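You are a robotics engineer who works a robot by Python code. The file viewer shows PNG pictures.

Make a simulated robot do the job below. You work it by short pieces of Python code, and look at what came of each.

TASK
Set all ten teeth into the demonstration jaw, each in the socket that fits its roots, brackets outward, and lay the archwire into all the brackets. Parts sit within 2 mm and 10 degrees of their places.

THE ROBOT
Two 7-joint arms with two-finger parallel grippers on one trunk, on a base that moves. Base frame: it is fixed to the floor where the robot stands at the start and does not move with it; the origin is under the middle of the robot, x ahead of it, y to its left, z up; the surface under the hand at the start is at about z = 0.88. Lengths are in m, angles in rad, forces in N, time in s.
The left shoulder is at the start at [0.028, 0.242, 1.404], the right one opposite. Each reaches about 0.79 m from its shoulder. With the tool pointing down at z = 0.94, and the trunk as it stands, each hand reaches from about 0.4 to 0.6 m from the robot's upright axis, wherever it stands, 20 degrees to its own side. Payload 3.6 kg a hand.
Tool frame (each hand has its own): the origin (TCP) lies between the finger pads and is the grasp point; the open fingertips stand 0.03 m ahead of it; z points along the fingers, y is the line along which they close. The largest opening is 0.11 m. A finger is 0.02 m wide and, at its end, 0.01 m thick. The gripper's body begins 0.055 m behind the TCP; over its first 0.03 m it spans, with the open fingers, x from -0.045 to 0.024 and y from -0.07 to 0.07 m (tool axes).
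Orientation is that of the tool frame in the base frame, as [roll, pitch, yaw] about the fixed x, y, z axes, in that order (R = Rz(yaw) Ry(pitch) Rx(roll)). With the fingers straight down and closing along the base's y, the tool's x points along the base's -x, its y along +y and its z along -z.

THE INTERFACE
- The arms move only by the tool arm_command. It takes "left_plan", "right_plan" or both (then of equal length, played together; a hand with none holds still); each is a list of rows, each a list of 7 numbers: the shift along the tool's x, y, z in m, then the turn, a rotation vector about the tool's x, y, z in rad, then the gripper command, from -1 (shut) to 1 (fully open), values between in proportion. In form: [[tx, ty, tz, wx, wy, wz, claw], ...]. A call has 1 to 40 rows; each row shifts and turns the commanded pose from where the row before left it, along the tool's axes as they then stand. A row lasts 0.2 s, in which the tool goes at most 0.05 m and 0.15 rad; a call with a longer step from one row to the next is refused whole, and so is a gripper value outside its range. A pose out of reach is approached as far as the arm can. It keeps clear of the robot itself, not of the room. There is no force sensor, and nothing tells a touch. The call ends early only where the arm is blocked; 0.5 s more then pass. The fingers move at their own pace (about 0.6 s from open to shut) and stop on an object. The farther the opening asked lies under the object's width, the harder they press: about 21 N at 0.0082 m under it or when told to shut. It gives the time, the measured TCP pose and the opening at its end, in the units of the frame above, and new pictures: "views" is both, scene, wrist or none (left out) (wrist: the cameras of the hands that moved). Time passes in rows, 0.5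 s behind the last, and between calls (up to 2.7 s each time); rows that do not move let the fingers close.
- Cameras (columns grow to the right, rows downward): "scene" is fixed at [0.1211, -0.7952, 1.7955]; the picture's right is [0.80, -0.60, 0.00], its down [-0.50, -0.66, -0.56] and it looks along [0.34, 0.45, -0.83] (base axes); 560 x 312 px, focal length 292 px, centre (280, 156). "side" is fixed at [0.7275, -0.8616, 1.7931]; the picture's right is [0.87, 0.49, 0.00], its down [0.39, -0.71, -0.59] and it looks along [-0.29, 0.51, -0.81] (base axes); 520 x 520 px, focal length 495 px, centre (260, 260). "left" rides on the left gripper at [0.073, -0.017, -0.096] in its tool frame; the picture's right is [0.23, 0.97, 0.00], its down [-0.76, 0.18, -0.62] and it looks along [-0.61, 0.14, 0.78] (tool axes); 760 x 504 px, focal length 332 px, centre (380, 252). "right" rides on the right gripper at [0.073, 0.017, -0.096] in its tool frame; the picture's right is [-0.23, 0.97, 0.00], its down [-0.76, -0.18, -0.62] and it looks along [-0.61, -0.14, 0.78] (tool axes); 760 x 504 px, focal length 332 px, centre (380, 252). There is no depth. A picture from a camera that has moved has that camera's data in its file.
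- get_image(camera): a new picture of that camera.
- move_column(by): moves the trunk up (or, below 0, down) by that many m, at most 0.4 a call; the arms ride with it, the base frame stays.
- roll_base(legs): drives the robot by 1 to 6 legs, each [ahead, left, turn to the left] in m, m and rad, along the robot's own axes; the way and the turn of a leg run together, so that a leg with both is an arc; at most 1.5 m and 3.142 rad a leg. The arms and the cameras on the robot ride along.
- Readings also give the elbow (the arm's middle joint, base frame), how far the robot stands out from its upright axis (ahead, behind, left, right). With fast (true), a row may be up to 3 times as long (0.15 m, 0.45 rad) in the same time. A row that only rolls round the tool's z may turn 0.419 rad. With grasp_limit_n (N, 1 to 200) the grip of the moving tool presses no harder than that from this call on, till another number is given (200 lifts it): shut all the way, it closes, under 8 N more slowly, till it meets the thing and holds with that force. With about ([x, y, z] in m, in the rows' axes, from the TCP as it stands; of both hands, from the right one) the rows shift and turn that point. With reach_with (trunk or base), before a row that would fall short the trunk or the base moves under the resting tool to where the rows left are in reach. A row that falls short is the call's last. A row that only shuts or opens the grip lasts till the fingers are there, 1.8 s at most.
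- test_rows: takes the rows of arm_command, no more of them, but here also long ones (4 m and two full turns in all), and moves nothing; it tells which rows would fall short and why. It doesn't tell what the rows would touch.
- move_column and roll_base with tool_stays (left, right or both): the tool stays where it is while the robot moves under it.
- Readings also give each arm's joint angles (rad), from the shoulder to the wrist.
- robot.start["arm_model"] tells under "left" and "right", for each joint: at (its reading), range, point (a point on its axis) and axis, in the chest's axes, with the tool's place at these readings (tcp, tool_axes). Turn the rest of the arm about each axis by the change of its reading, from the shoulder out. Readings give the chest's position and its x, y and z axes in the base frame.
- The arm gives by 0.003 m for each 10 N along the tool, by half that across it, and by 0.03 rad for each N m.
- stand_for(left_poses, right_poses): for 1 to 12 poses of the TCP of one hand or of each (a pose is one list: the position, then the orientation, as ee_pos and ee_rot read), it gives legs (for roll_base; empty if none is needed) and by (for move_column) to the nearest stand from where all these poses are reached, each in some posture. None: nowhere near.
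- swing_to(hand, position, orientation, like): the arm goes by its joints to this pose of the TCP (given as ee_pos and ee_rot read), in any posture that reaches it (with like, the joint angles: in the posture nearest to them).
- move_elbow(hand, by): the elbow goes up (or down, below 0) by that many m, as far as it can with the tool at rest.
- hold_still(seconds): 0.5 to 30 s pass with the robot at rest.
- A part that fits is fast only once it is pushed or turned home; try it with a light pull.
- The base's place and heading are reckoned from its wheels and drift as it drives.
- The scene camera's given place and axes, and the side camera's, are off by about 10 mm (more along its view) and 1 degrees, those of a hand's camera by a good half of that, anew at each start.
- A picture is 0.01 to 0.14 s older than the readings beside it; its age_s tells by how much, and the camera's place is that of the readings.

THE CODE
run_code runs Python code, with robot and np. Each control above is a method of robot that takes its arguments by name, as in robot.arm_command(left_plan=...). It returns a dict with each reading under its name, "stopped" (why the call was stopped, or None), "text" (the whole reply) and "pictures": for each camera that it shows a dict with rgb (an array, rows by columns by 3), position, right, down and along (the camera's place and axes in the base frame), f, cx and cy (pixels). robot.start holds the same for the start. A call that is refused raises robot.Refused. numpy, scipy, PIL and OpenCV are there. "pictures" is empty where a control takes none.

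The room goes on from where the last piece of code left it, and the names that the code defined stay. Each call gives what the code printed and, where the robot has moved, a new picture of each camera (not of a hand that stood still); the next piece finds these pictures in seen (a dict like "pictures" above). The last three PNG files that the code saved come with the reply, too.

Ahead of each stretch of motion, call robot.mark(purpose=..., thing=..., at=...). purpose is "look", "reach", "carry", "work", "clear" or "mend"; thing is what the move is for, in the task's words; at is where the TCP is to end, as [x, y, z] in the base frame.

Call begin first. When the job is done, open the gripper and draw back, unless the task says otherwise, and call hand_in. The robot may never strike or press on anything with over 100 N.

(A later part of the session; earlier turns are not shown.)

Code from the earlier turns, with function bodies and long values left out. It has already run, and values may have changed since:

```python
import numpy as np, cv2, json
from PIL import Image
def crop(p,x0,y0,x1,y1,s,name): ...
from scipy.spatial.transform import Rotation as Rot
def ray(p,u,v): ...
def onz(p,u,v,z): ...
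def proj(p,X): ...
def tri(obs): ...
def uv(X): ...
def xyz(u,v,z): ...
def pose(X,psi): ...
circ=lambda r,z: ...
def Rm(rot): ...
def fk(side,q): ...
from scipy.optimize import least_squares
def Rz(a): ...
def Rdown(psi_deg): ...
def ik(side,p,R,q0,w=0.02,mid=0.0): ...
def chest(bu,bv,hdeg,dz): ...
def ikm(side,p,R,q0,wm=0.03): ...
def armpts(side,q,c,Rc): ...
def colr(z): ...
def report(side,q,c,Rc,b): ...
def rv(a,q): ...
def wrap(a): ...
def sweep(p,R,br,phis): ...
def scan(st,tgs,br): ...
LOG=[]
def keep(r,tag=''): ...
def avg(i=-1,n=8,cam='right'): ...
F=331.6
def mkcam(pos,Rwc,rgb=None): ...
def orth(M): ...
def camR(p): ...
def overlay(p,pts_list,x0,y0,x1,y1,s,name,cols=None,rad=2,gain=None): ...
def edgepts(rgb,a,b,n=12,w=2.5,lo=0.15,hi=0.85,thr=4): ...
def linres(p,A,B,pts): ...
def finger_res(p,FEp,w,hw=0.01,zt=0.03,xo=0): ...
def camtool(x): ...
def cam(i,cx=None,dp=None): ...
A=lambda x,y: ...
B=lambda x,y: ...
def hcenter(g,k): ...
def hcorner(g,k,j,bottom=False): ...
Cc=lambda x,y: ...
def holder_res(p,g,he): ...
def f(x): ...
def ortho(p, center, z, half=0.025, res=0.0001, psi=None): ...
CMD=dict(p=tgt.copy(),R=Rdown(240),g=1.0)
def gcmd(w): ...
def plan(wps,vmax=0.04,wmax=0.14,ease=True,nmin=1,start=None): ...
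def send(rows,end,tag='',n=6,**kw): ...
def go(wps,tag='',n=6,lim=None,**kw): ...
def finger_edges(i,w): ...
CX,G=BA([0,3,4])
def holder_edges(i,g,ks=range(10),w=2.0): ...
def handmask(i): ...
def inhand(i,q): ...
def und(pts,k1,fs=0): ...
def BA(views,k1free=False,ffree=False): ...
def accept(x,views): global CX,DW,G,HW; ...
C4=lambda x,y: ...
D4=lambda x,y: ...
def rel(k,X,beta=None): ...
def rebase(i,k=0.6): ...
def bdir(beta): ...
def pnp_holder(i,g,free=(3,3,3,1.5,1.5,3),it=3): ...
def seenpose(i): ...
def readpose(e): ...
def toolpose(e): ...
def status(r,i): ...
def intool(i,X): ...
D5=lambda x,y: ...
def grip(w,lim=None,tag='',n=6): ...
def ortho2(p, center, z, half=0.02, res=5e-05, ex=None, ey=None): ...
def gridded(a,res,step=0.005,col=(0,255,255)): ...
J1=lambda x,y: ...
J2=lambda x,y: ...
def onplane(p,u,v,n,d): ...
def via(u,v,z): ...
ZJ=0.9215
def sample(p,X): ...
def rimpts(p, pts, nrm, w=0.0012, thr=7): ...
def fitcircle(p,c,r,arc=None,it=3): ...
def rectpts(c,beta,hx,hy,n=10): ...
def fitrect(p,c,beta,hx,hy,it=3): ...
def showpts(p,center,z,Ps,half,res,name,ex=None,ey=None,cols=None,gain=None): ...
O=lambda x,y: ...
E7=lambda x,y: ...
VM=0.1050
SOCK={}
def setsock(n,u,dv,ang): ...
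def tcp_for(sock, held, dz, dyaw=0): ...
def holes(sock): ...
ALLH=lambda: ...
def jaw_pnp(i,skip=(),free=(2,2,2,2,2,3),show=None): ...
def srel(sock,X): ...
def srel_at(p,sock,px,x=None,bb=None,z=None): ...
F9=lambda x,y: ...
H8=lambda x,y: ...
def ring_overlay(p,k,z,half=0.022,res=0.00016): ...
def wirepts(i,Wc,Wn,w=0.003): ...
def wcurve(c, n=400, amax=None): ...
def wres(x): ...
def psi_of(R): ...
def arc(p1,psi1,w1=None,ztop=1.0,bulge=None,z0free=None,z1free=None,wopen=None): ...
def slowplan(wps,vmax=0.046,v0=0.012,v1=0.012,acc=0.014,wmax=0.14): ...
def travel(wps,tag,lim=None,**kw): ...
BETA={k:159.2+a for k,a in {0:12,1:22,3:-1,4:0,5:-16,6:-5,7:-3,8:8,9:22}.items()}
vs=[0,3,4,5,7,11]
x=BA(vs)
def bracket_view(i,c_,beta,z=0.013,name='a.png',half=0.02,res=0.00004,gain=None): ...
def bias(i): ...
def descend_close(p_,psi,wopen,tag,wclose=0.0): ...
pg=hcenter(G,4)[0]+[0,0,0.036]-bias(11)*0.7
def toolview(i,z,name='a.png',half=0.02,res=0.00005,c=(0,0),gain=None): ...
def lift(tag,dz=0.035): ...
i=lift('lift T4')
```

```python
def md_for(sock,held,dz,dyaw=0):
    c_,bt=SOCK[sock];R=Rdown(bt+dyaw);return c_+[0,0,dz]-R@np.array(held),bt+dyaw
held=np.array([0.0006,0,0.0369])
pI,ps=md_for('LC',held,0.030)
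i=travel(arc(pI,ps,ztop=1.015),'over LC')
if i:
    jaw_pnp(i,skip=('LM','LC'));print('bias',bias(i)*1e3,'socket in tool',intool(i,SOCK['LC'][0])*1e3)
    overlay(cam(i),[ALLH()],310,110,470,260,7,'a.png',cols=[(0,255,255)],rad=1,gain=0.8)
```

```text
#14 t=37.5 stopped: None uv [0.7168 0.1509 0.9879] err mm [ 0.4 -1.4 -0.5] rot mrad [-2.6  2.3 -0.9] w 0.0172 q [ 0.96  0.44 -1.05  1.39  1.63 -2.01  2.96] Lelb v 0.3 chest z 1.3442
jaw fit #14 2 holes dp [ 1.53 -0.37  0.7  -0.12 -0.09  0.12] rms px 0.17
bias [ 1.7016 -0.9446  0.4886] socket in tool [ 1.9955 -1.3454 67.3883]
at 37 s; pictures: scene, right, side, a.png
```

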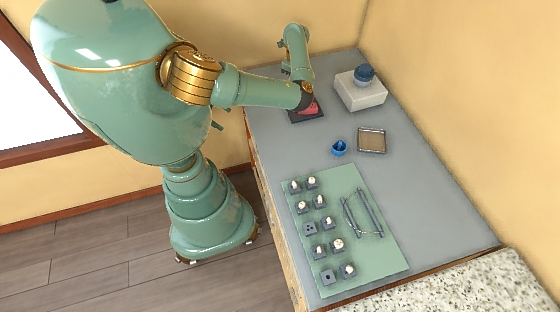

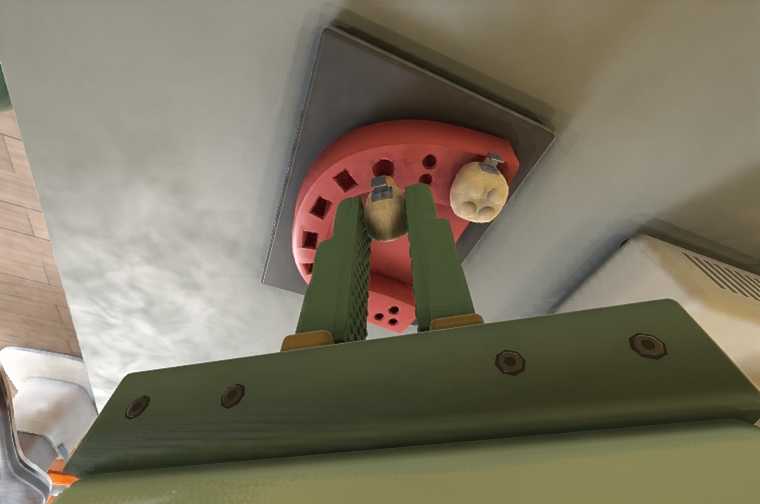

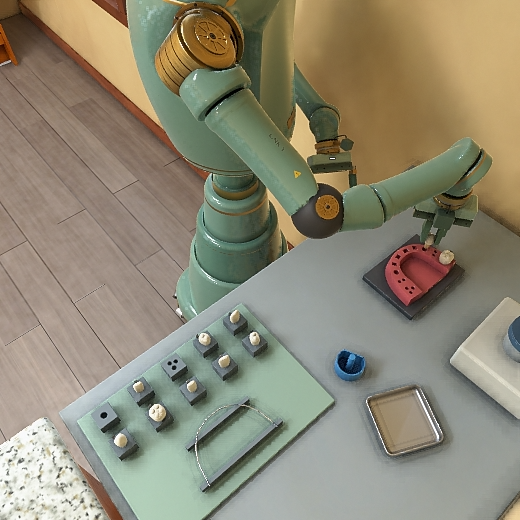

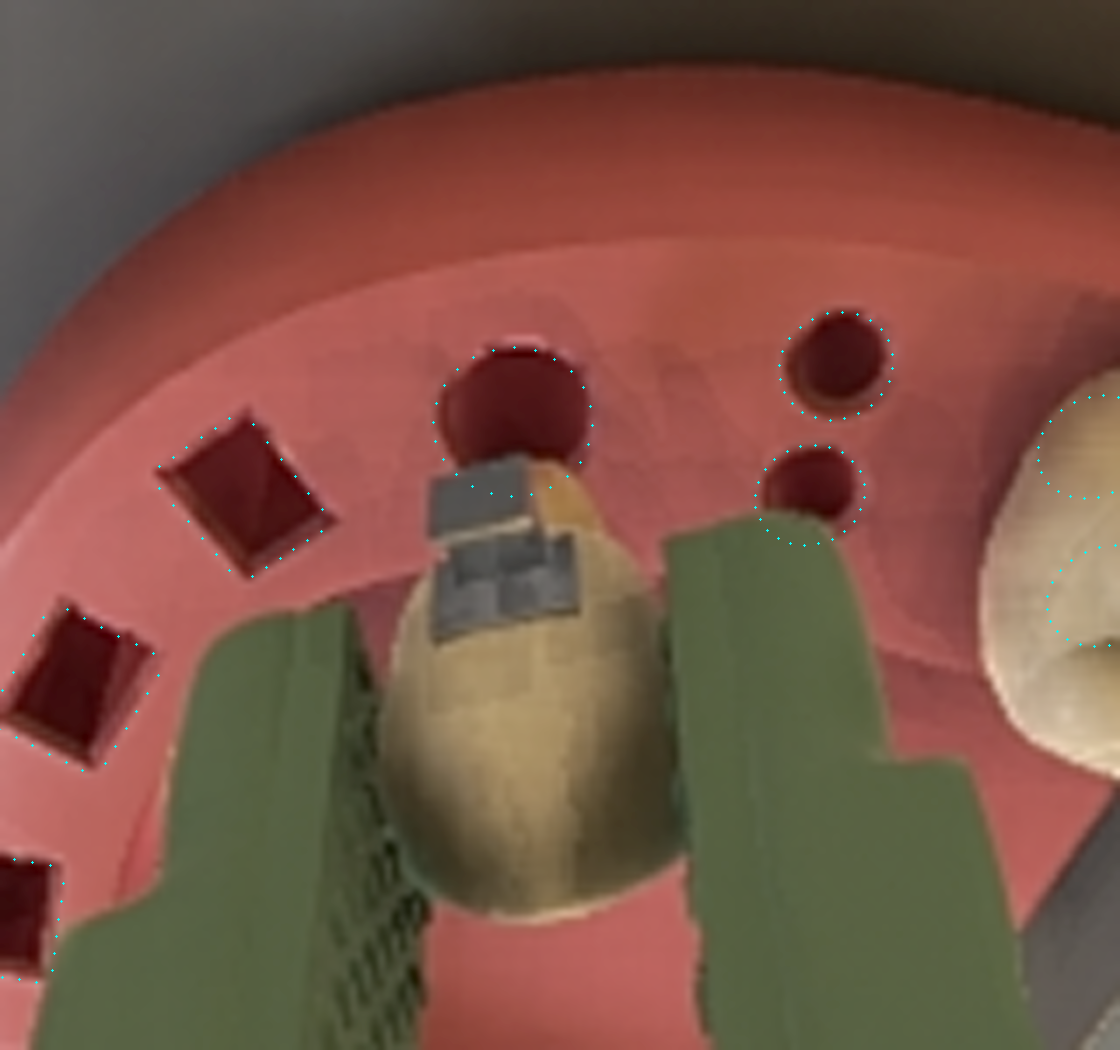

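```python
def jaw_obs(i,skip=()):
    p=cam(i);obs=[]
    for k,(c_,bt) in SOCK.items():
        if k in skip: continue
        b_=bdir(bt);x_=bdir(bt+90);t=k[1]
        cs={'M':[(c_+b_*.00495+x_*.006,.0042),(c_+b_*.00495-x_*.006,.0042),(c_-b_*.0066,.0045)],'P':[(c_+b_*.00525,.0042),(c_-b_*.00525,.0042)],'C':[(c_,.0061)]}.get(t,[(c_,None)])
        for cc_,r_ in cs:
            P,N=(None,None)
            if r_: a=np.arange(32)*np.pi/16;N=np.stack([np.cos(a),np.sin(a),0*a],1);P=cc_+r_*N
            else: P,N=rectpts(cc_,bt,*((.0046,.0057) if t=='2' else (.0066,.0051)),n=8)
            q=proj(p,P)
            if (q<4).any() or (q[:,0]>756).any() or (q[:,1]>480).any(): continue
            so=sample(p,P+N*0.0013);si=sample(p,P-N*0.0015);ok=(so[:,0]>1.3*so[:,1])&(si[:,0]>1.3*si[:,1])&(so[:,0]<1.9*so[:,2]+60)
            if ok.mean()<0.5: continue
            R_=rimpts(p,P[ok],N[ok],w=0.0008)
            if len(R_)>8: obs.append((k,cc_.copy(),r_,bt,t,proj(p,R_)))
    return obs
def onzv(p,Q,z):
    d=np.array(p['along'])+np.outer((Q[:,0]-380)/F,p['right'])+np.outer((Q[:,1]-252)/F,p['down']);o=np.array(p['position']);return o+d*((z-o[2])/d[:,2])[:,None]
JCEN=xyz(0.725,VM,0)
def jaw_res(p,obs,j=np.zeros(5)):
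    out=[];Rj=Rz(j[3]*1e-3)
    for k,cc_,r_,bt,t,Q in obs:
        X=onzv(p,Q,ZJ+j[2]*1e-3);X=(X-JCEN-[j[0]*1e-3,j[1]*1e-3,0])@Rj/(1+j[4]*1e-3)+JCEN;d=(X-cc_)[:,:2]*1e3
        if r_: e=np.linalg.norm(d,axis=1)-r_*1e3
        else:
            hx,hy=(4.6,5.7) if t=='2' else (6.6,5.1);e=np.maximum(np.abs(d@bdir(bt)[:2])-hy,np.abs(d@bdir(bt+90)[:2])-hx)
        out.append(e/0.35)
    return np.concatenate(out)
def jaw_pnp(i,skip=(),free=(1.5,1.5,1.0,2,2,3)):
    if 'dp' not in LOG[i]: LOG[i]['dp']=np.zeros(6)
    for it in range(3):
        obs=jaw_obs(i,skip)
        if not obs: print('no holes');return
        s=least_squares(lambda d:np.r_[jaw_res(cam(i,None,d),obs),d/np.array(free)],LOG[i]['dp'],loss='soft_l1');LOG[i]['dp']=s.x
    LOG[i]['jobs']=obs;print('jaw fit #%d'%i,[o[0] for o in obs],'dp',s.x.round(2),'rms mm',(np.sqrt(np.mean(s.fun[:-6]**2))*0.35).round(2))
for k in(8,9,10,14): jaw_pnp(k,skip=('LM',))
def jawBA(vs):
    def f(x):
        res=[x[4:5]/15]
        for n_,k in enumerate(vs):
            d=x[5+6*n_:11+6*n_];res+=[jaw_res(cam(k,None,d),LOG[k]['jobs'],x[:5]),d/np.array([.5,.5,.5,2,2,2.5])]
        return np.concatenate(res)
    s=least_squares(f,np.r_[np.zeros(5),np.concatenate([LOG[k]['dp'] for k in vs])],loss='soft_l1');print('jaw',s.x[:5],np.sqrt(np.diag(np.linalg.inv(s.jac.T@s.jac)))[:5])
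    for n_,k in enumerate(vs): print(k,s.x[5+6*n_:11+6*n_].round(2))
    return s.x
xj=jawBA([8,9,10,14])
print('socket in tool',intool(14,SOCK['LC'][0])*1e3)
```

```text
jaw fit #8 ['RM', 'RM', 'RM', 'LP', 'LP', 'RP', 'RP', 'LC', 'RC', 'L2', 'R2', 'L1', 'R1'] dp [-0.21  0.18 -0.28 -1.06 -0.04  3.2 ] rms mm 0.21
jaw fit #9 ['RM', 'RM', 'RM', 'LP', 'LP', 'RP', 'RP', 'LC', 'RC', 'L2', 'R2', 'L1', 'R1'] dp [ 0.24  0.6  -0.24 -0.11  0.34  4.05] rms mm 0.23
jaw fit #10 ['RM', 'RM', 'RM', 'LP', 'LP', 'RP', 'RP', 'LC', 'RC', 'L2', 'R2', 'L1', 'R1'] dp [0.5  0.88 0.25 0.18 1.05 4.81] rms mm 0.23
jaw fit #14 ['RM', 'RM', 'RM', 'LP', 'LP', 'LC', 'L2', 'L1', 'R1'] dp [ 1.14 -0.54  0.67 -0.16  1.01  3.56] rms mm 0.26
jaw [-0.4583 -0.9074 -1.5079 -4.1257  9.1673] [ 0.3726  1.1352  1.945   1.3334 12.3384]
8 [-0.53 -0.18 -0.27 -0.92 -0.04 -0.83]
9 [-0.17  0.15 -0.3   0.11  0.22  0.02]
10 [0.09 0.42 0.11 0.23 0.97 0.74]
14 [ 0.9  -0.37  0.62 -0.4   0.66 -0.33]
socket in tool [ 2.0547 -0.848  67.3646]
at 37 s; pictures: none, as the robot has not moved
```

```python
Rj=Rz(-0.004)
for k in SOCK: SOCK[k]=(JCEN+Rj@(SOCK[k][0]-JCEN),SOCK[k][1]-0.23)
for k in(8,9,10,14): LOG[k]['dp'][5]=0
def insert(dxy,depth,tag,dyaw=0,first=0.007,Rend=None):
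    R=CMD['R'];R1=Rend if Rend is not None else Rz(np.radians(dyaw))@R;p1=CMD['p']+R@np.array([dxy[0],dxy[1],0])*1e-3;p1[2]=CMD['p'][2]
    rows,end=slowplan([(p1+[0,0,-first],R1,None),(p1+[0,0,-depth],None,None)],v0=0.006,v1=0.003,acc=0.003,vmax=0.008)
    i=send(rows,end,tag);LOG[i]['contact']=True;return i
i=insert((1.2,-0.85),0.0315,'LC in')
jaw_pnp(i,skip=('LM','LC'));print('bias',bias(i)*1e3,'socket in tool',intool(i,SOCK['LC'][0])*1e3)
Image.fromarray(np.concatenate([overlay(cam(i),[ALLH()],330,140,440,251,6,None,cols=[(0,255,255)],rad=1,gain=0.8),toolview(i,0.0239,None,res=0.00006,gain=0.8)[:666]],1)).save('a.png')
```

```text
#15 t=38.8 stopped: None uv [0.715  0.1521 0.9583] err mm [ 0.4 -0.7  1.4] rot mrad [-0.3  1.4 -0.1] w 0.0172 q [ 0.92  0.42 -1.05  1.33  1.54 -1.92  2.89] Lelb v 0.3 chest z 1.3442
jaw fit #15 ['LP', 'L1', 'R1'] dp [ 0.23 -0.93 -0.07 -0.93  0.26 -0.35] rms mm 0.35
bias [ 0.5882 -1.6092  1.3705] socket in tool [ 1.0535  0.9233 36.768 ]
at 39 s; pictures: scene, right, side, a.png
```

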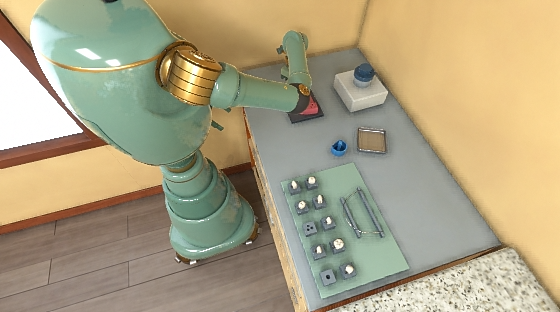

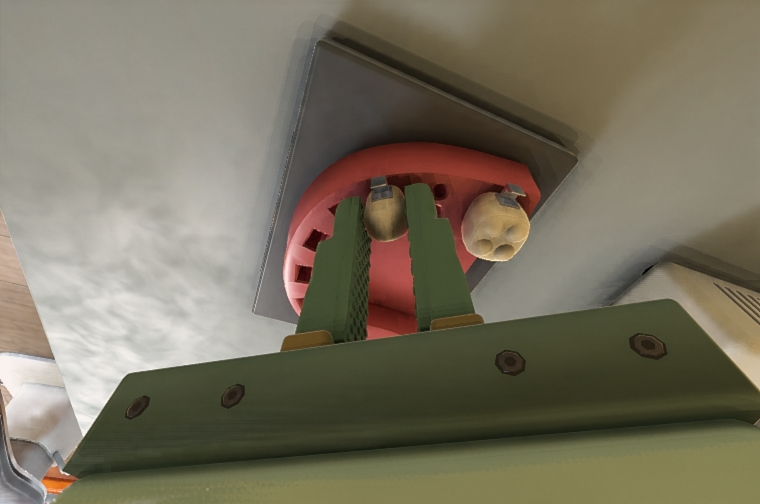

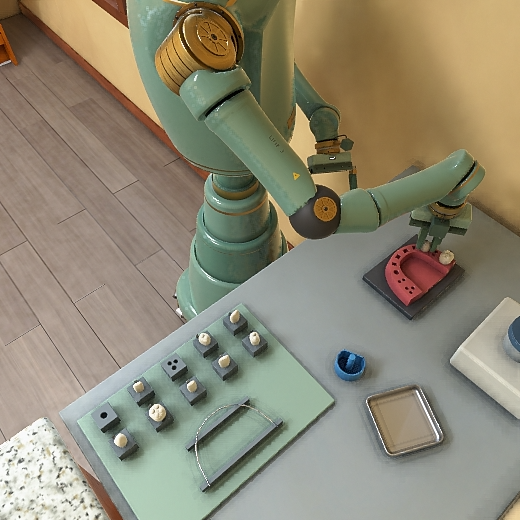

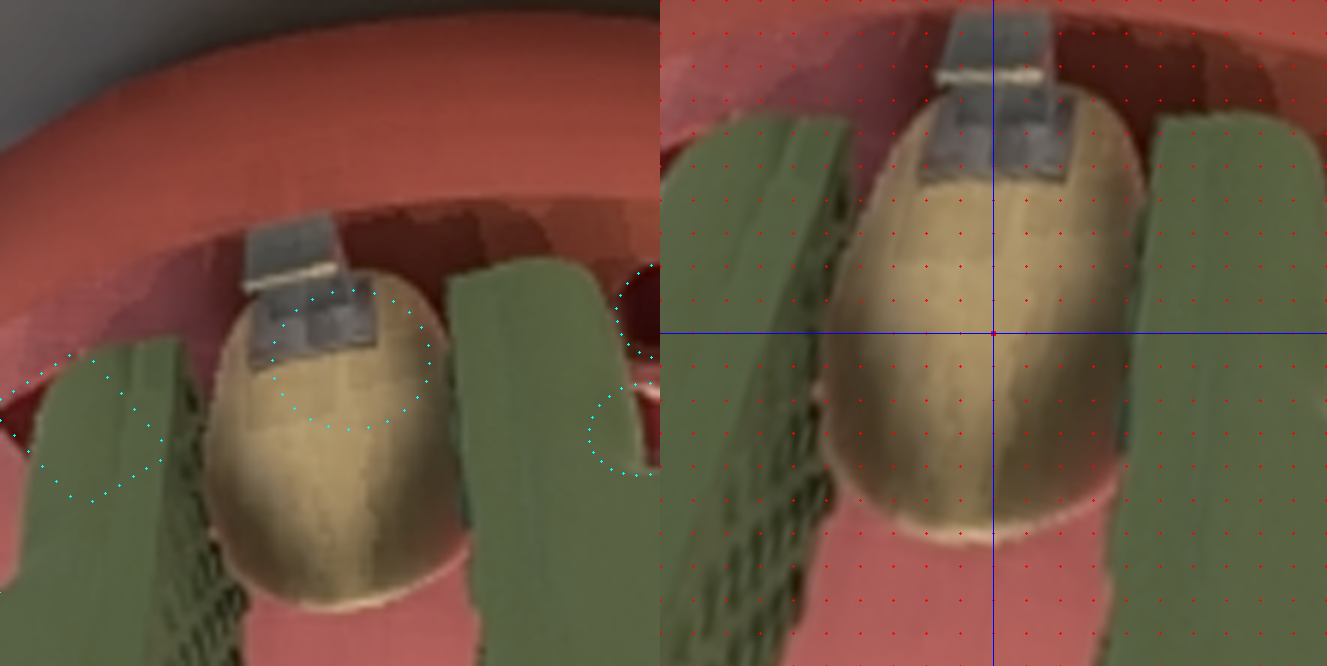

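```python
def release(w,tag):
    robot.mark(purpose='clear',thing=tag,at=CMD['p'].tolist())
    i=grip(w,None,'open '+tag);return i
i=release(0.028,'first canine');LOG[i]['dp']=LOG[i-1]['dp'].copy()
a1=toolview(i,0.0239,None,res=0.00006,gain=0.8)
def goto_tooth(k,name,psi,w,off=np.zeros(3),dz=0.066):
    cT=hcenter(G,k)[0]+off
    robot.mark(purpose='reach',thing=name,at=(cT+[0,0,0.036]).tolist())
    i=travel(arc(cT+[0,0,dz],psi,w,ztop=1.0,z0free=0.98,z1free=0.99),'pre T%d'%k)
    if i is not None:
        print(pnp_holder(i,G),'bias',bias(i)*1e3)
    return i
i=goto_tooth(9,'second canine',BETA[9],0.034)
Image.fromarray(np.concatenate([a1,bracket_view(i,hcenter(G,9)[0],BETA[9],name=None,res=0.00006)],1)).save('a.png')
```

```text
#16 t=39.6 stopped: None uv [0.7149 0.1509 0.9564] err mm [-0.2 -1.7 -0.5] rot mrad [-1.6  0.8 -0.4] w 0.0278 q [ 0.91  0.42 -1.05  1.33  1.54 -1.92  2.89] Lelb v 0.3 chest z 1.3441
#17 t=44.0 stopped: None uv [ 0.6361 -0.5733  0.9771] err mm [-0.8 -0.8 -0.7] rot mrad [ 1.8  3.6 -4.7] w 0.0335 q [ 0.95  1.87 -2.05  1.22  2.63 -0.81 -0.79] Lelb v 0.3 chest z 1.3442
(array([ 0.9424, -0.1866, -0.4685, -1.4505,  0.7718, -2.0288]), np.float64(0.5471572407724055), 240) bias [ 0.6382 -0.489  -0.7504]
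at 44 s; pictures: scene, right, side, a.png
```

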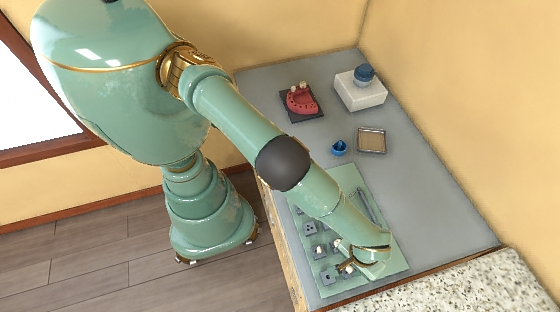

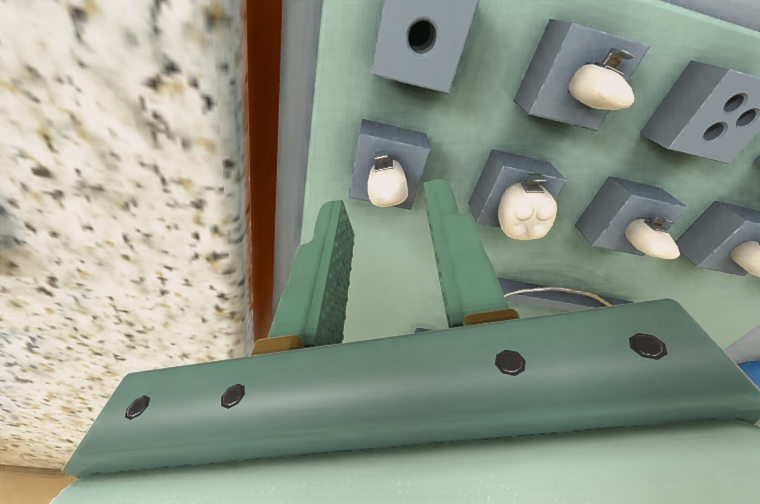

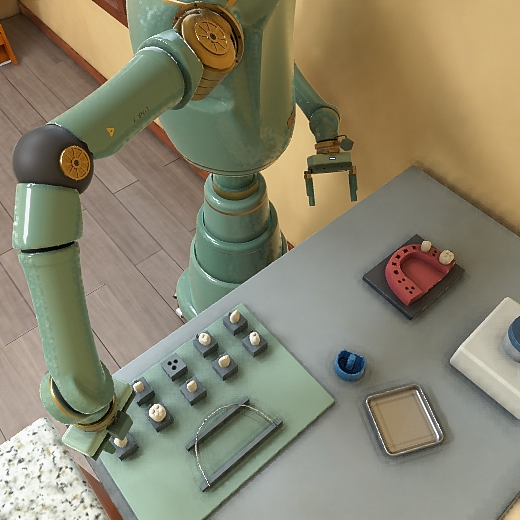

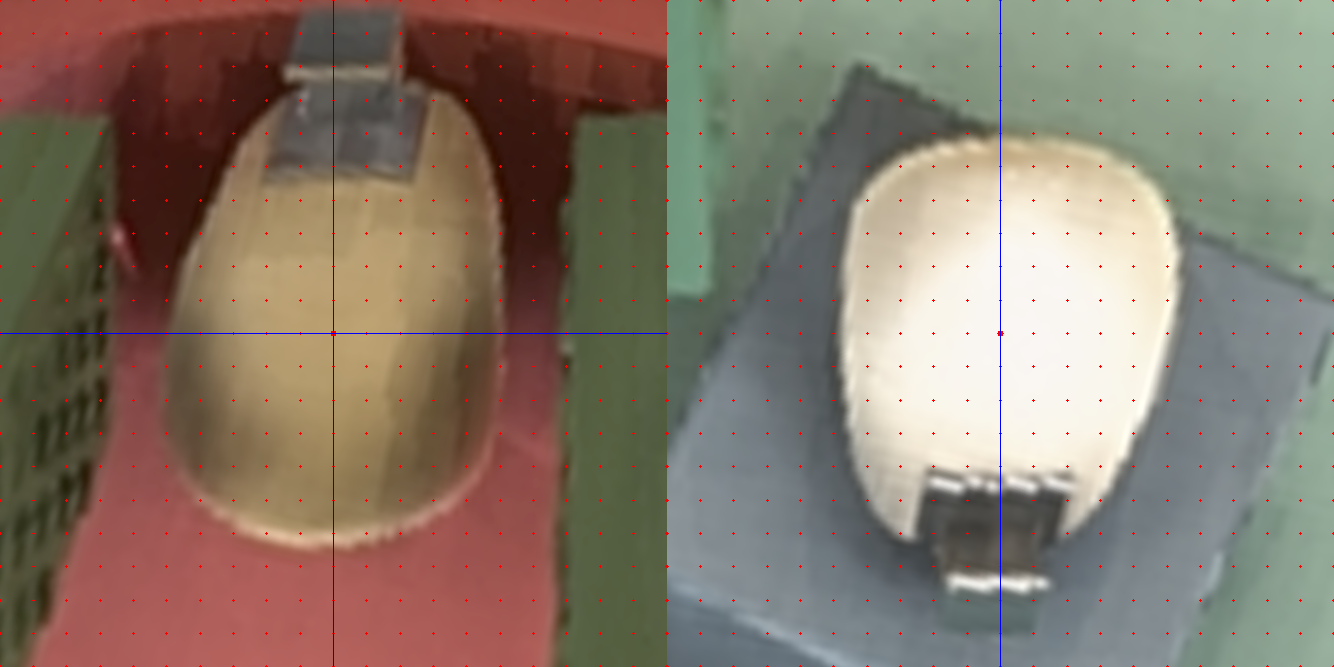

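```python
def pick(k,name,psi,wopen,dest,off=np.zeros(3),h=0.036,kb=0.7):
    pg=hcenter(G,k)[0]+off+[0,0,h]-bias(len(LOG)-1)*kb
    robot.mark(purpose='reach',thing=name,at=pg.tolist())
    i=descend_close(pg,psi,wopen,'closed T%d'%k);pnp_holder(i,G);hd=intool(i,hcenter(G,k)[0]);print('holder top in tool',hd*1e3)
    robot.mark(purpose='carry',thing=name,at=(SOCK[dest][0]+[0,0,h]).tolist())
    j=lift('lift T%d'%k)
    Image.fromarray(np.concatenate([overlay(LOG[j]['p'],[],330,135,441,246,6,None,gain=0.9),toolview(j,hd[2]-0.013,None,res=0.00007,half=0.02333)[:666]],1)).save('a.png')
    return hd
held=pick(9,'second canine',184.5,0.027,'RC')
```

```text
#18 t=45.5 stopped: None uv [ 0.6345 -0.5724  0.947 ] err mm [-1.5  0.3 -1.4] rot mrad [-3.  -2.   1.3] w 0.0178 q [ 1.02  1.8  -2.21  1.16  2.72 -0.73 -0.89] Lelb v 0.3 chest z 1.3442
holder top in tool [-1.2956 -0.1574 35.3835]
#19 t=46.6 stopped: None uv [ 0.6345 -0.5716  0.9847] err mm [-1.2  1.1  1.3] rot mrad [-3.5 -1.8  1. ] w 0.0178 q [ 0.93  1.9  -2.02  1.25  2.6  -0.8  -0.77] Lelb v 0.3 chest z 1.3442
at 47 s; pictures: scene, right, side, a.png
```

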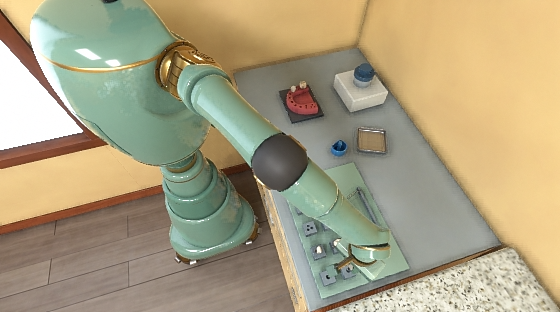

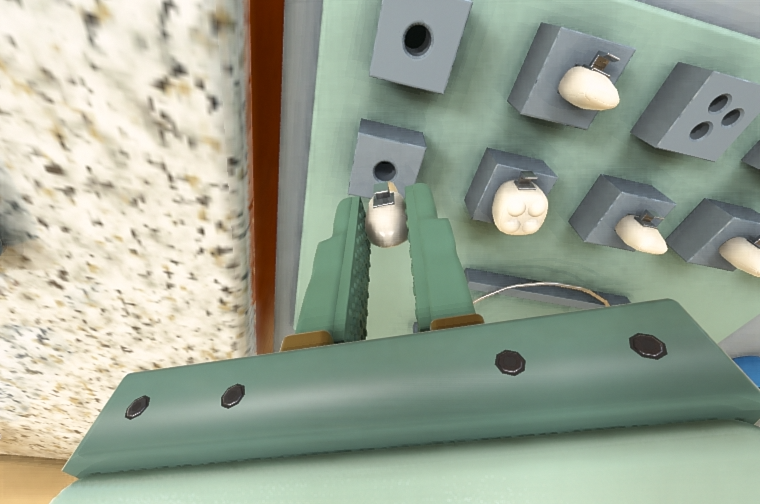

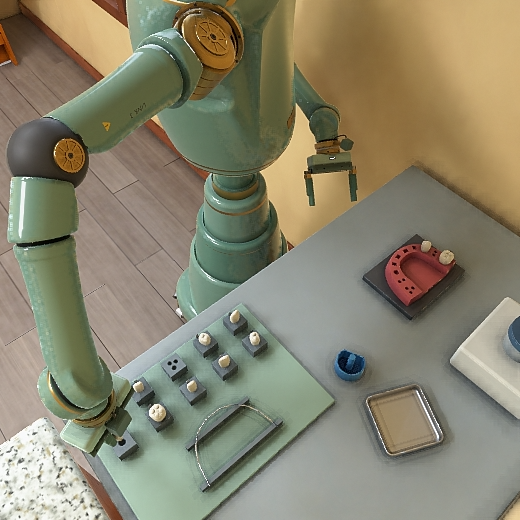

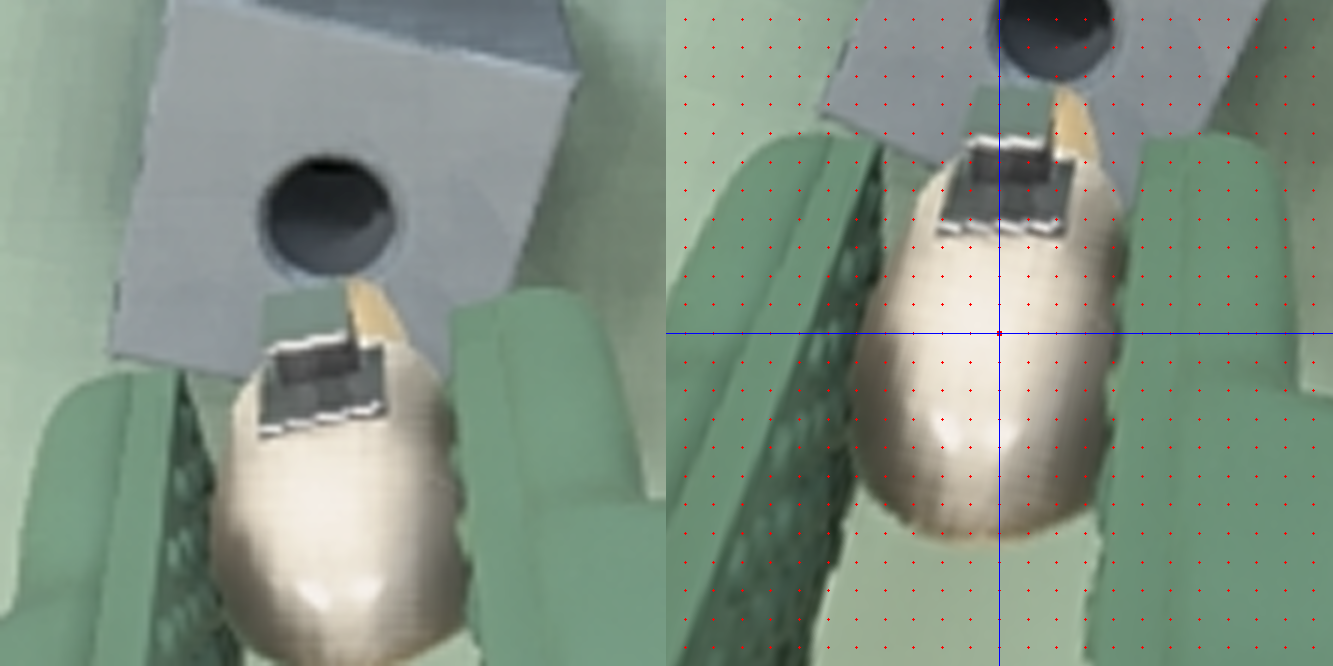

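```python
def frame(bv,up):
    up=np.array(up,float);up/=np.linalg.norm(up);bv=np.array(bv,float);bv=bv-up*(bv@up);bv/=np.linalg.norm(bv);return np.c_[bv,np.cross(up,bv),up]
def place_pose(sock,foot,yaw_t,tilt,dz):
    # yaw_t: bracket's angle in the tool's xy plane (0=+x, 90=+y); tilt: root's lean toward (+x,+y) in degrees
    Ft=frame([np.cos(np.radians(yaw_t)),np.sin(np.radians(yaw_t)),0],-np.array([np.tan(np.radians(tilt[0])),np.tan(np.radians(tilt[1])),1]))
    c_,bt=SOCK[sock];R=frame(bdir(bt),[0,0,1])@Ft.T;return c_+[0,0,dz]-R@np.array(foot),R
def carry(sock,foot,yaw_t,tilt,dz=0.030,skip=(),ztop=1.015):
    pI,RI=place_pose(sock,foot,yaw_t,tilt,dz);ps=psi_of(RI);w=arc(pI,ps,ztop=ztop);dR=Rot.from_matrix(RI@Rdown(ps).T).as_rotvec()
    w=[(p_,Rot.from_rotvec(dR*min(1,2*(k+1)/len(w))).as_matrix()@R_,g_) for k,(p_,R_,g_) in enumerate(w)]
    i=travel(w,'over '+sock,v1=0.006,acc=0.012)
    if i is None: return
    jaw_pnp(i,skip=skip+(sock,))
    pos,R=seenpose(i);d=SOCK[sock][0]-(pos+R@np.array(foot));print('bias',bias(i)*1e3,'socket minus foot, tool axes',d@R*1e3)
    overlay(cam(i),[ALLH()],310,110,470,260,7,'a.png',cols=[(0,255,255)],rad=1,gain=0.8);return i
DONE=('LM','LC')
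i=carry('RC',[-0.0014,0.0004,0.0354],2.0,(0,2.0),skip=DONE)
```

```text
#20 t=50.6 stopped: None uv [0.713  0.0577 0.9866] err mm [-0.4  1.2 -0.3] rot mrad [ 0.8 -2.5 -1.9] w 0.0178 q [ 0.84  0.73 -1.02  1.7   1.65 -2.    1.04] Lelb v 0.299 chest z 1.3428
jaw fit #20 ['RM', 'RM', 'RM', 'LP', 'RP', 'L2', 'R2', 'L1', 'R1'] dp [-0.51 -0.61  1.   -5.26  3.78 -9.8 ] rms mm 0.34
bias [-0.6717 -0.1099  0.8957] socket minus foot, tool axes [-0.9616  0.9521 30.8725]
at 51 s; pictures: scene, right, side, a.png
```

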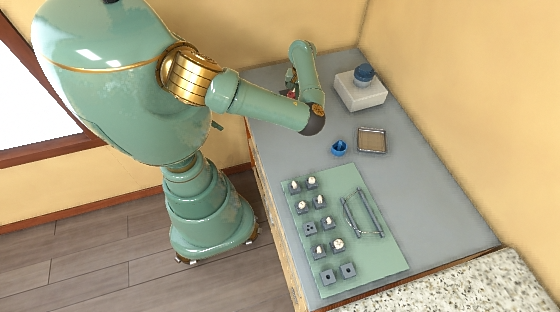

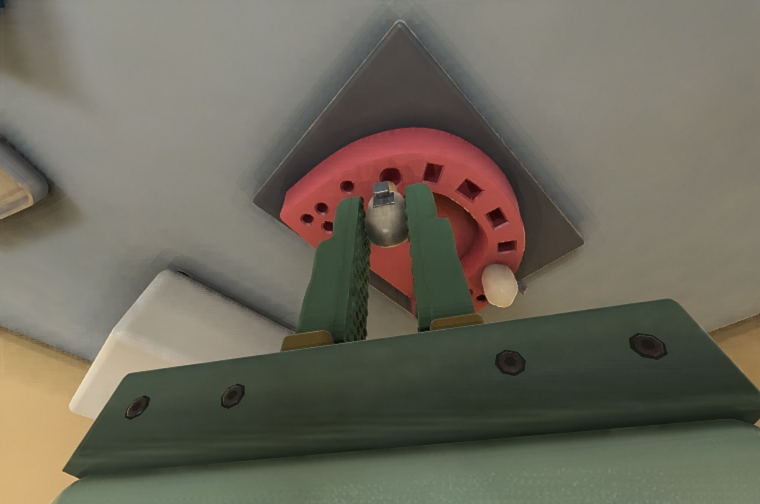

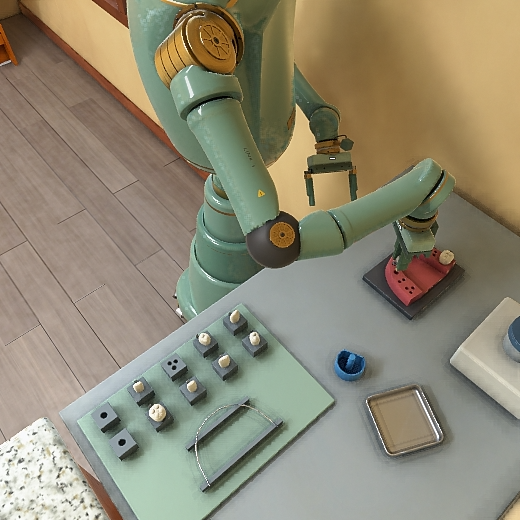

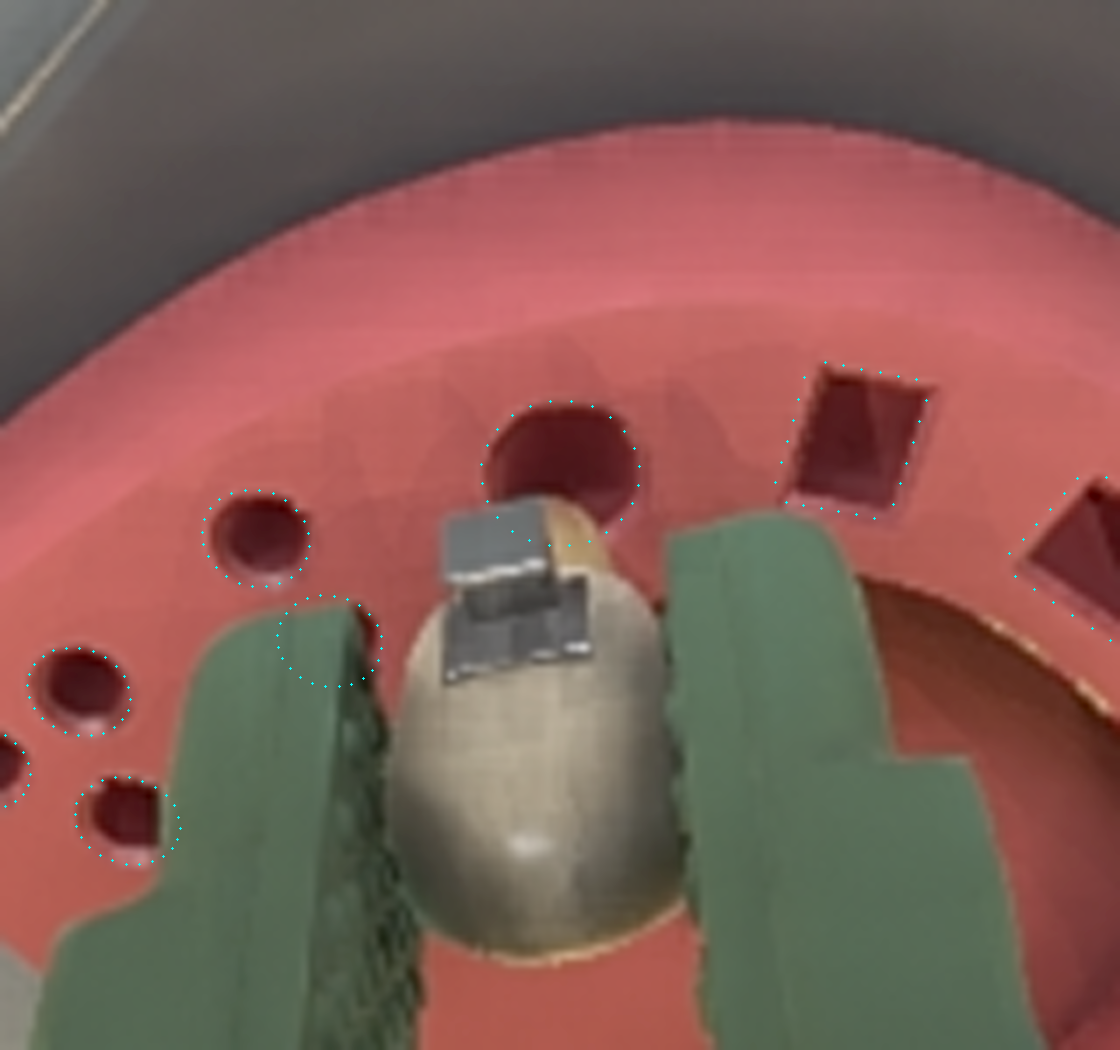

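```python
def seat(sock,dxy,depth,foot,skip=(),**kw):
    i=insert(dxy,depth,sock+' in',**kw)
    jaw_pnp(i,skip=skip+(sock,));print('bias',bias(i)*1e3,'socket in tool',intool(i,SOCK[sock][0])*1e3,'foot',np.array(foot)*1e3)
    Image.fromarray(np.concatenate([overlay(cam(i),[ALLH()],330,145,441,256,6,None,cols=[(0,255,255)],rad=1,gain=0.8),toolview(i,foot[2]-0.013,None,res=0.00007,half=0.02333,gain=0.8)[:666]],1)).save('a.png')
    return i
i=seat('RC',(-0.5,0),0.0313,[-0.0014,0.0004,0.0354],DONE)
```

```text
#21 t=52.0 stopped: None uv [0.7128 0.0584 0.9566] err mm [-0.8  1.6  1. ] rot mrad [ 4.6  0.6 -1.4] w 0.0178 q [ 0.77  0.69 -0.99  1.64  1.55 -1.93  0.96] Lelb v 0.301 chest z 1.3432
jaw fit #21 ['RM', 'RM', 'L2', 'L1', 'R1'] dp [-0.17 -1.87  0.75 -2.46 -0.29  0.93] rms mm 0.36
bias [-0.9901 -0.2608  1.7699] socket in tool [-1.8185 -0.0199 35.8844] foot [-1.4  0.4 35.4]
at 52 s; pictures: scene, right, side, a.png
```

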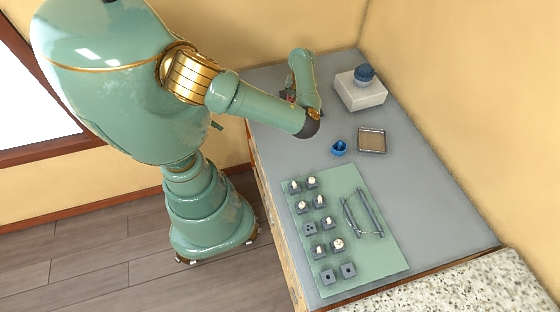

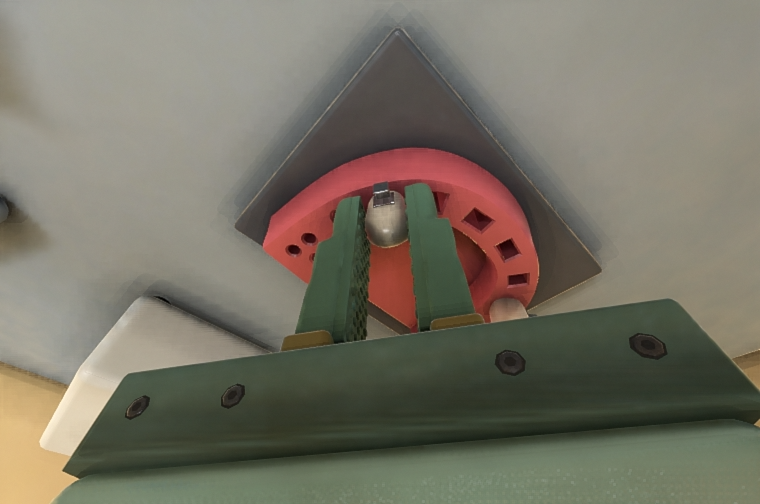

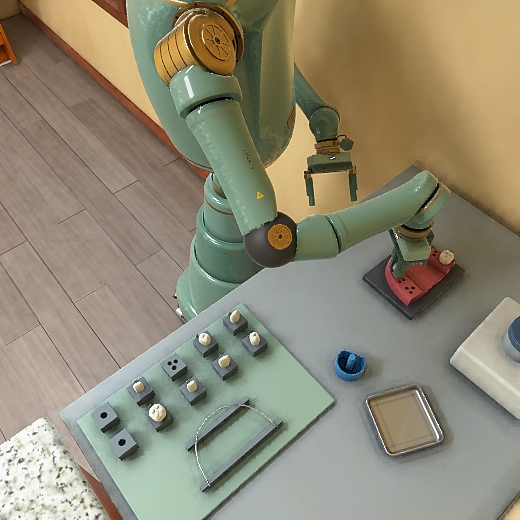

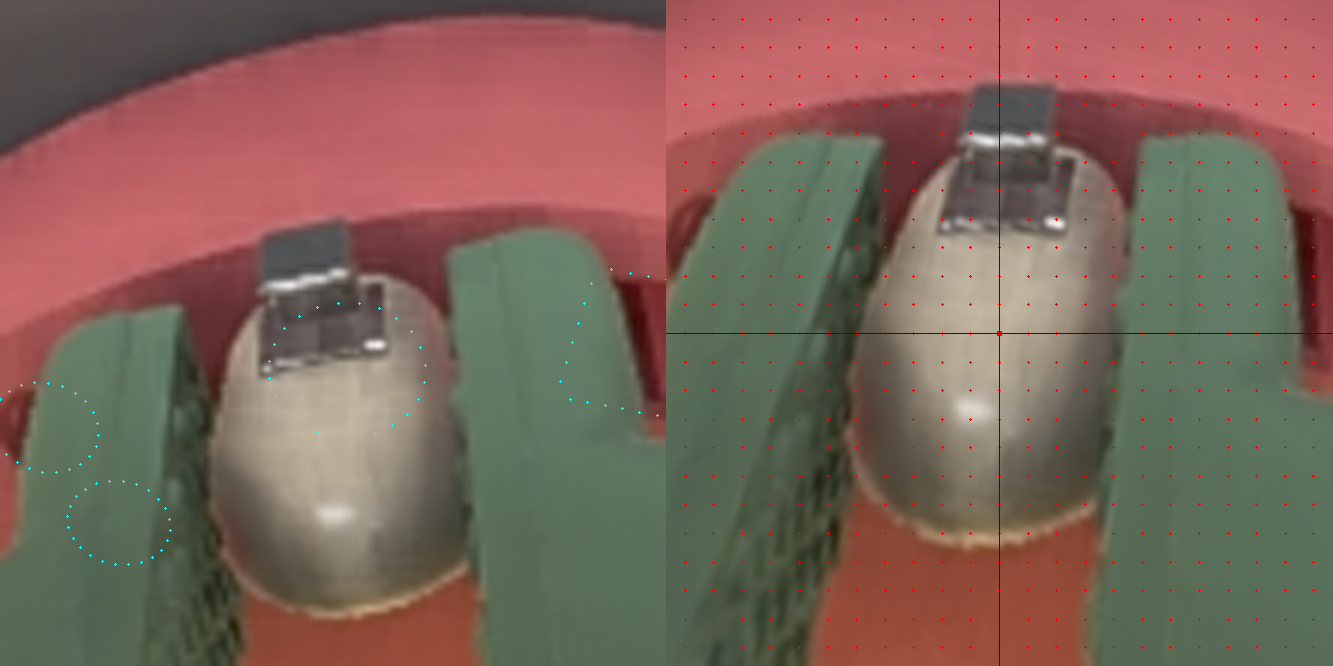

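```python
DONE+=('RC',)
i=release(0.028,'second canine');a1=toolview(i,0.0224,None,res=0.00007,half=0.02333,gain=0.8)[:666]
i=goto_tooth(8,'second molar',BETA[8],0.042)
Image.fromarray(np.concatenate([a1,bracket_view(i,hcenter(G,8)[0],BETA[8],name=None,res=0.00007,half=0.02333)[:666]],1)).save('a.png')
```

```text
#22 t=52.8 stopped: None uv [0.7148 0.0558 0.9568] err mm [ 0.1 -1.5  1.2] rot mrad [ 4.5  0.8 -2.4] w 0.0277 q [ 0.77  0.7  -0.98  1.64  1.55 -1.93  0.95] Lelb v 0.301 chest z 1.3431
#23 t=56.3 stopped: None uv [ 0.6354 -0.4989  0.9784] err mm [-1.8 -0.8  0.5] rot mrad [-0.  -0.9 -2.1] w 0.0419 q [ 0.59  1.93 -1.74  1.56  2.4  -0.59 -0.23] Lelb v 0.301 chest z 1.3437
(array([-0.9486,  0.2804, -0.3136,  0.5724, -2.3051, -0.4489]), np.float64(0.4816062023145921), 256) bias [-1.6804 -0.0536 -0.1057]
at 56 s; pictures: scene, right, side, a.png
```

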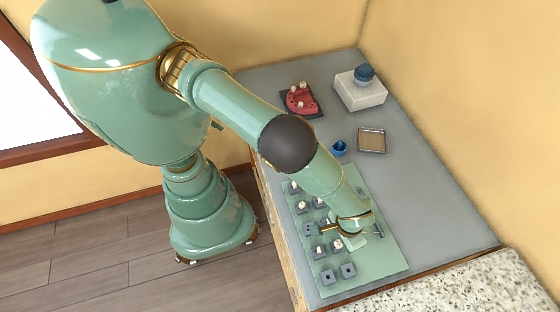

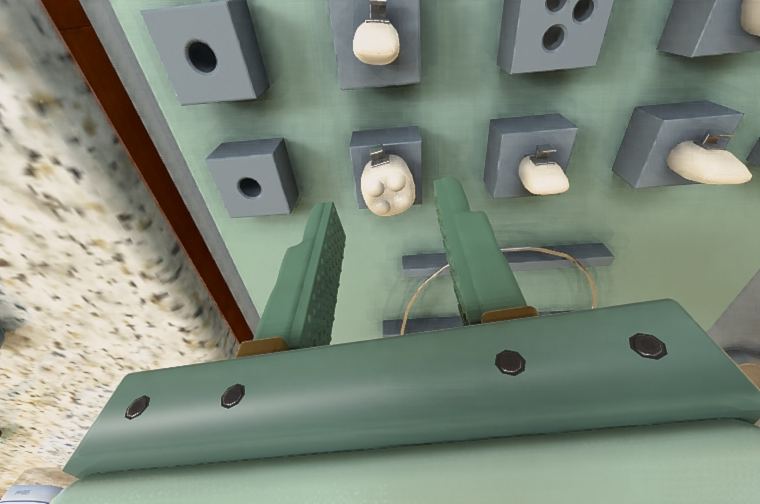

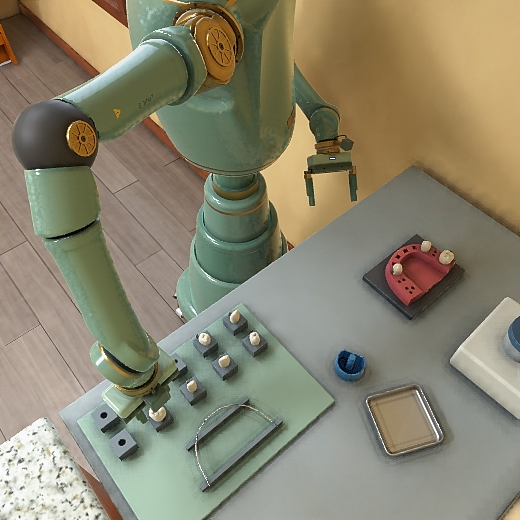

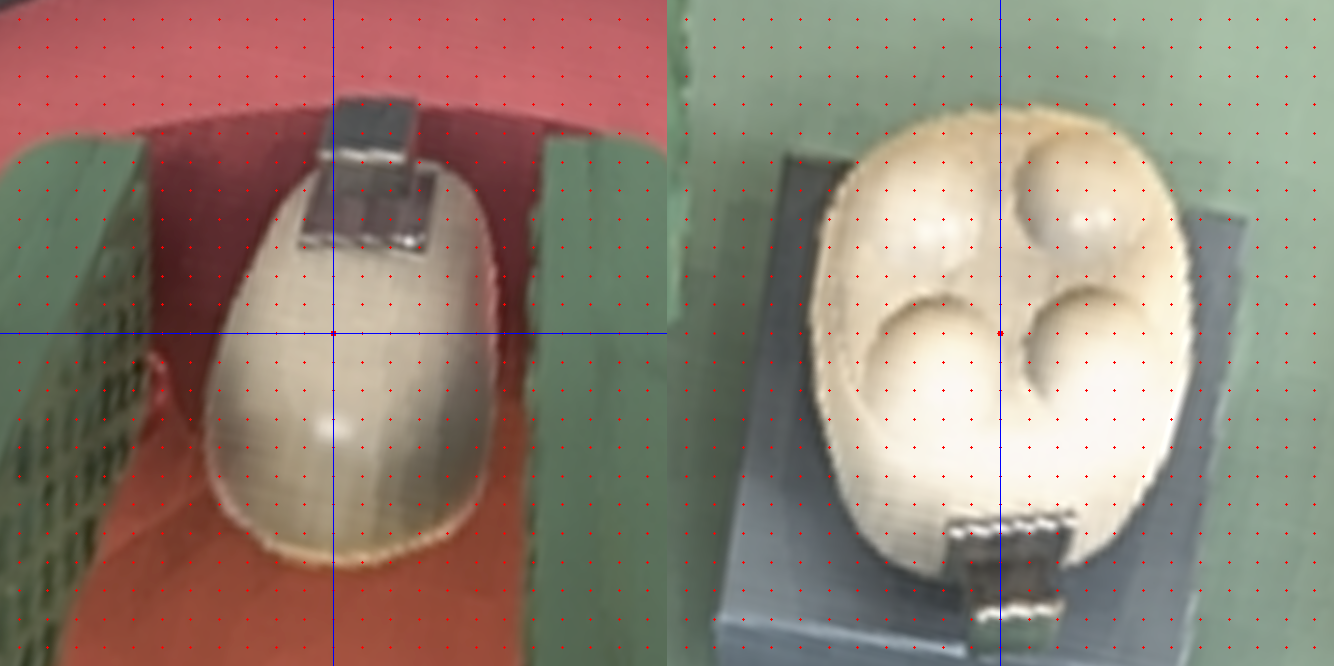

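```python
LOG[22]['contact']=True;jaw_pnp(22,skip=DONE);print('socket in tool',intool(22,SOCK['RC'][0])*1e3,'bias',bias(22)*1e3)
held=pick(8,'second molar',170.5,0.034,'RM',kb=0.5)
```

```text
jaw fit #22 ['RM', 'L2', 'L1', 'R1'] dp [ -0.82  -0.6    0.43  -1.06  -0.01 -12.57] rms mm 0.25
socket in tool [-2.6552  1.6566 35.6478] bias [-0.6893 -2.1335  1.5864]
#24 t=57.8 stopped: None uv [ 0.6367 -0.498   0.948 ] err mm [-1.1 -0.5  0.2] rot mrad [ 3.   2.6 -3.3] w 0.0242 q [ 0.63  1.84 -1.81  1.49  2.42 -0.55 -0.32] Lelb v 0.301 chest z 1.3438
holder top in tool [ 0.4328  0.7261 36.3675]
#25 t=58.8 stopped: None uv [ 0.6369 -0.4986  0.9831] err mm [-1.2 -1.   0.3] rot mrad [ 3.1  2.5 -2.8] w 0.0242 q [ 0.6   1.94 -1.73  1.57  2.39 -0.62 -0.26] Lelb v 0.301 chest z 1.3438
at 59 s; pictures: scene, right, side, a.png
```

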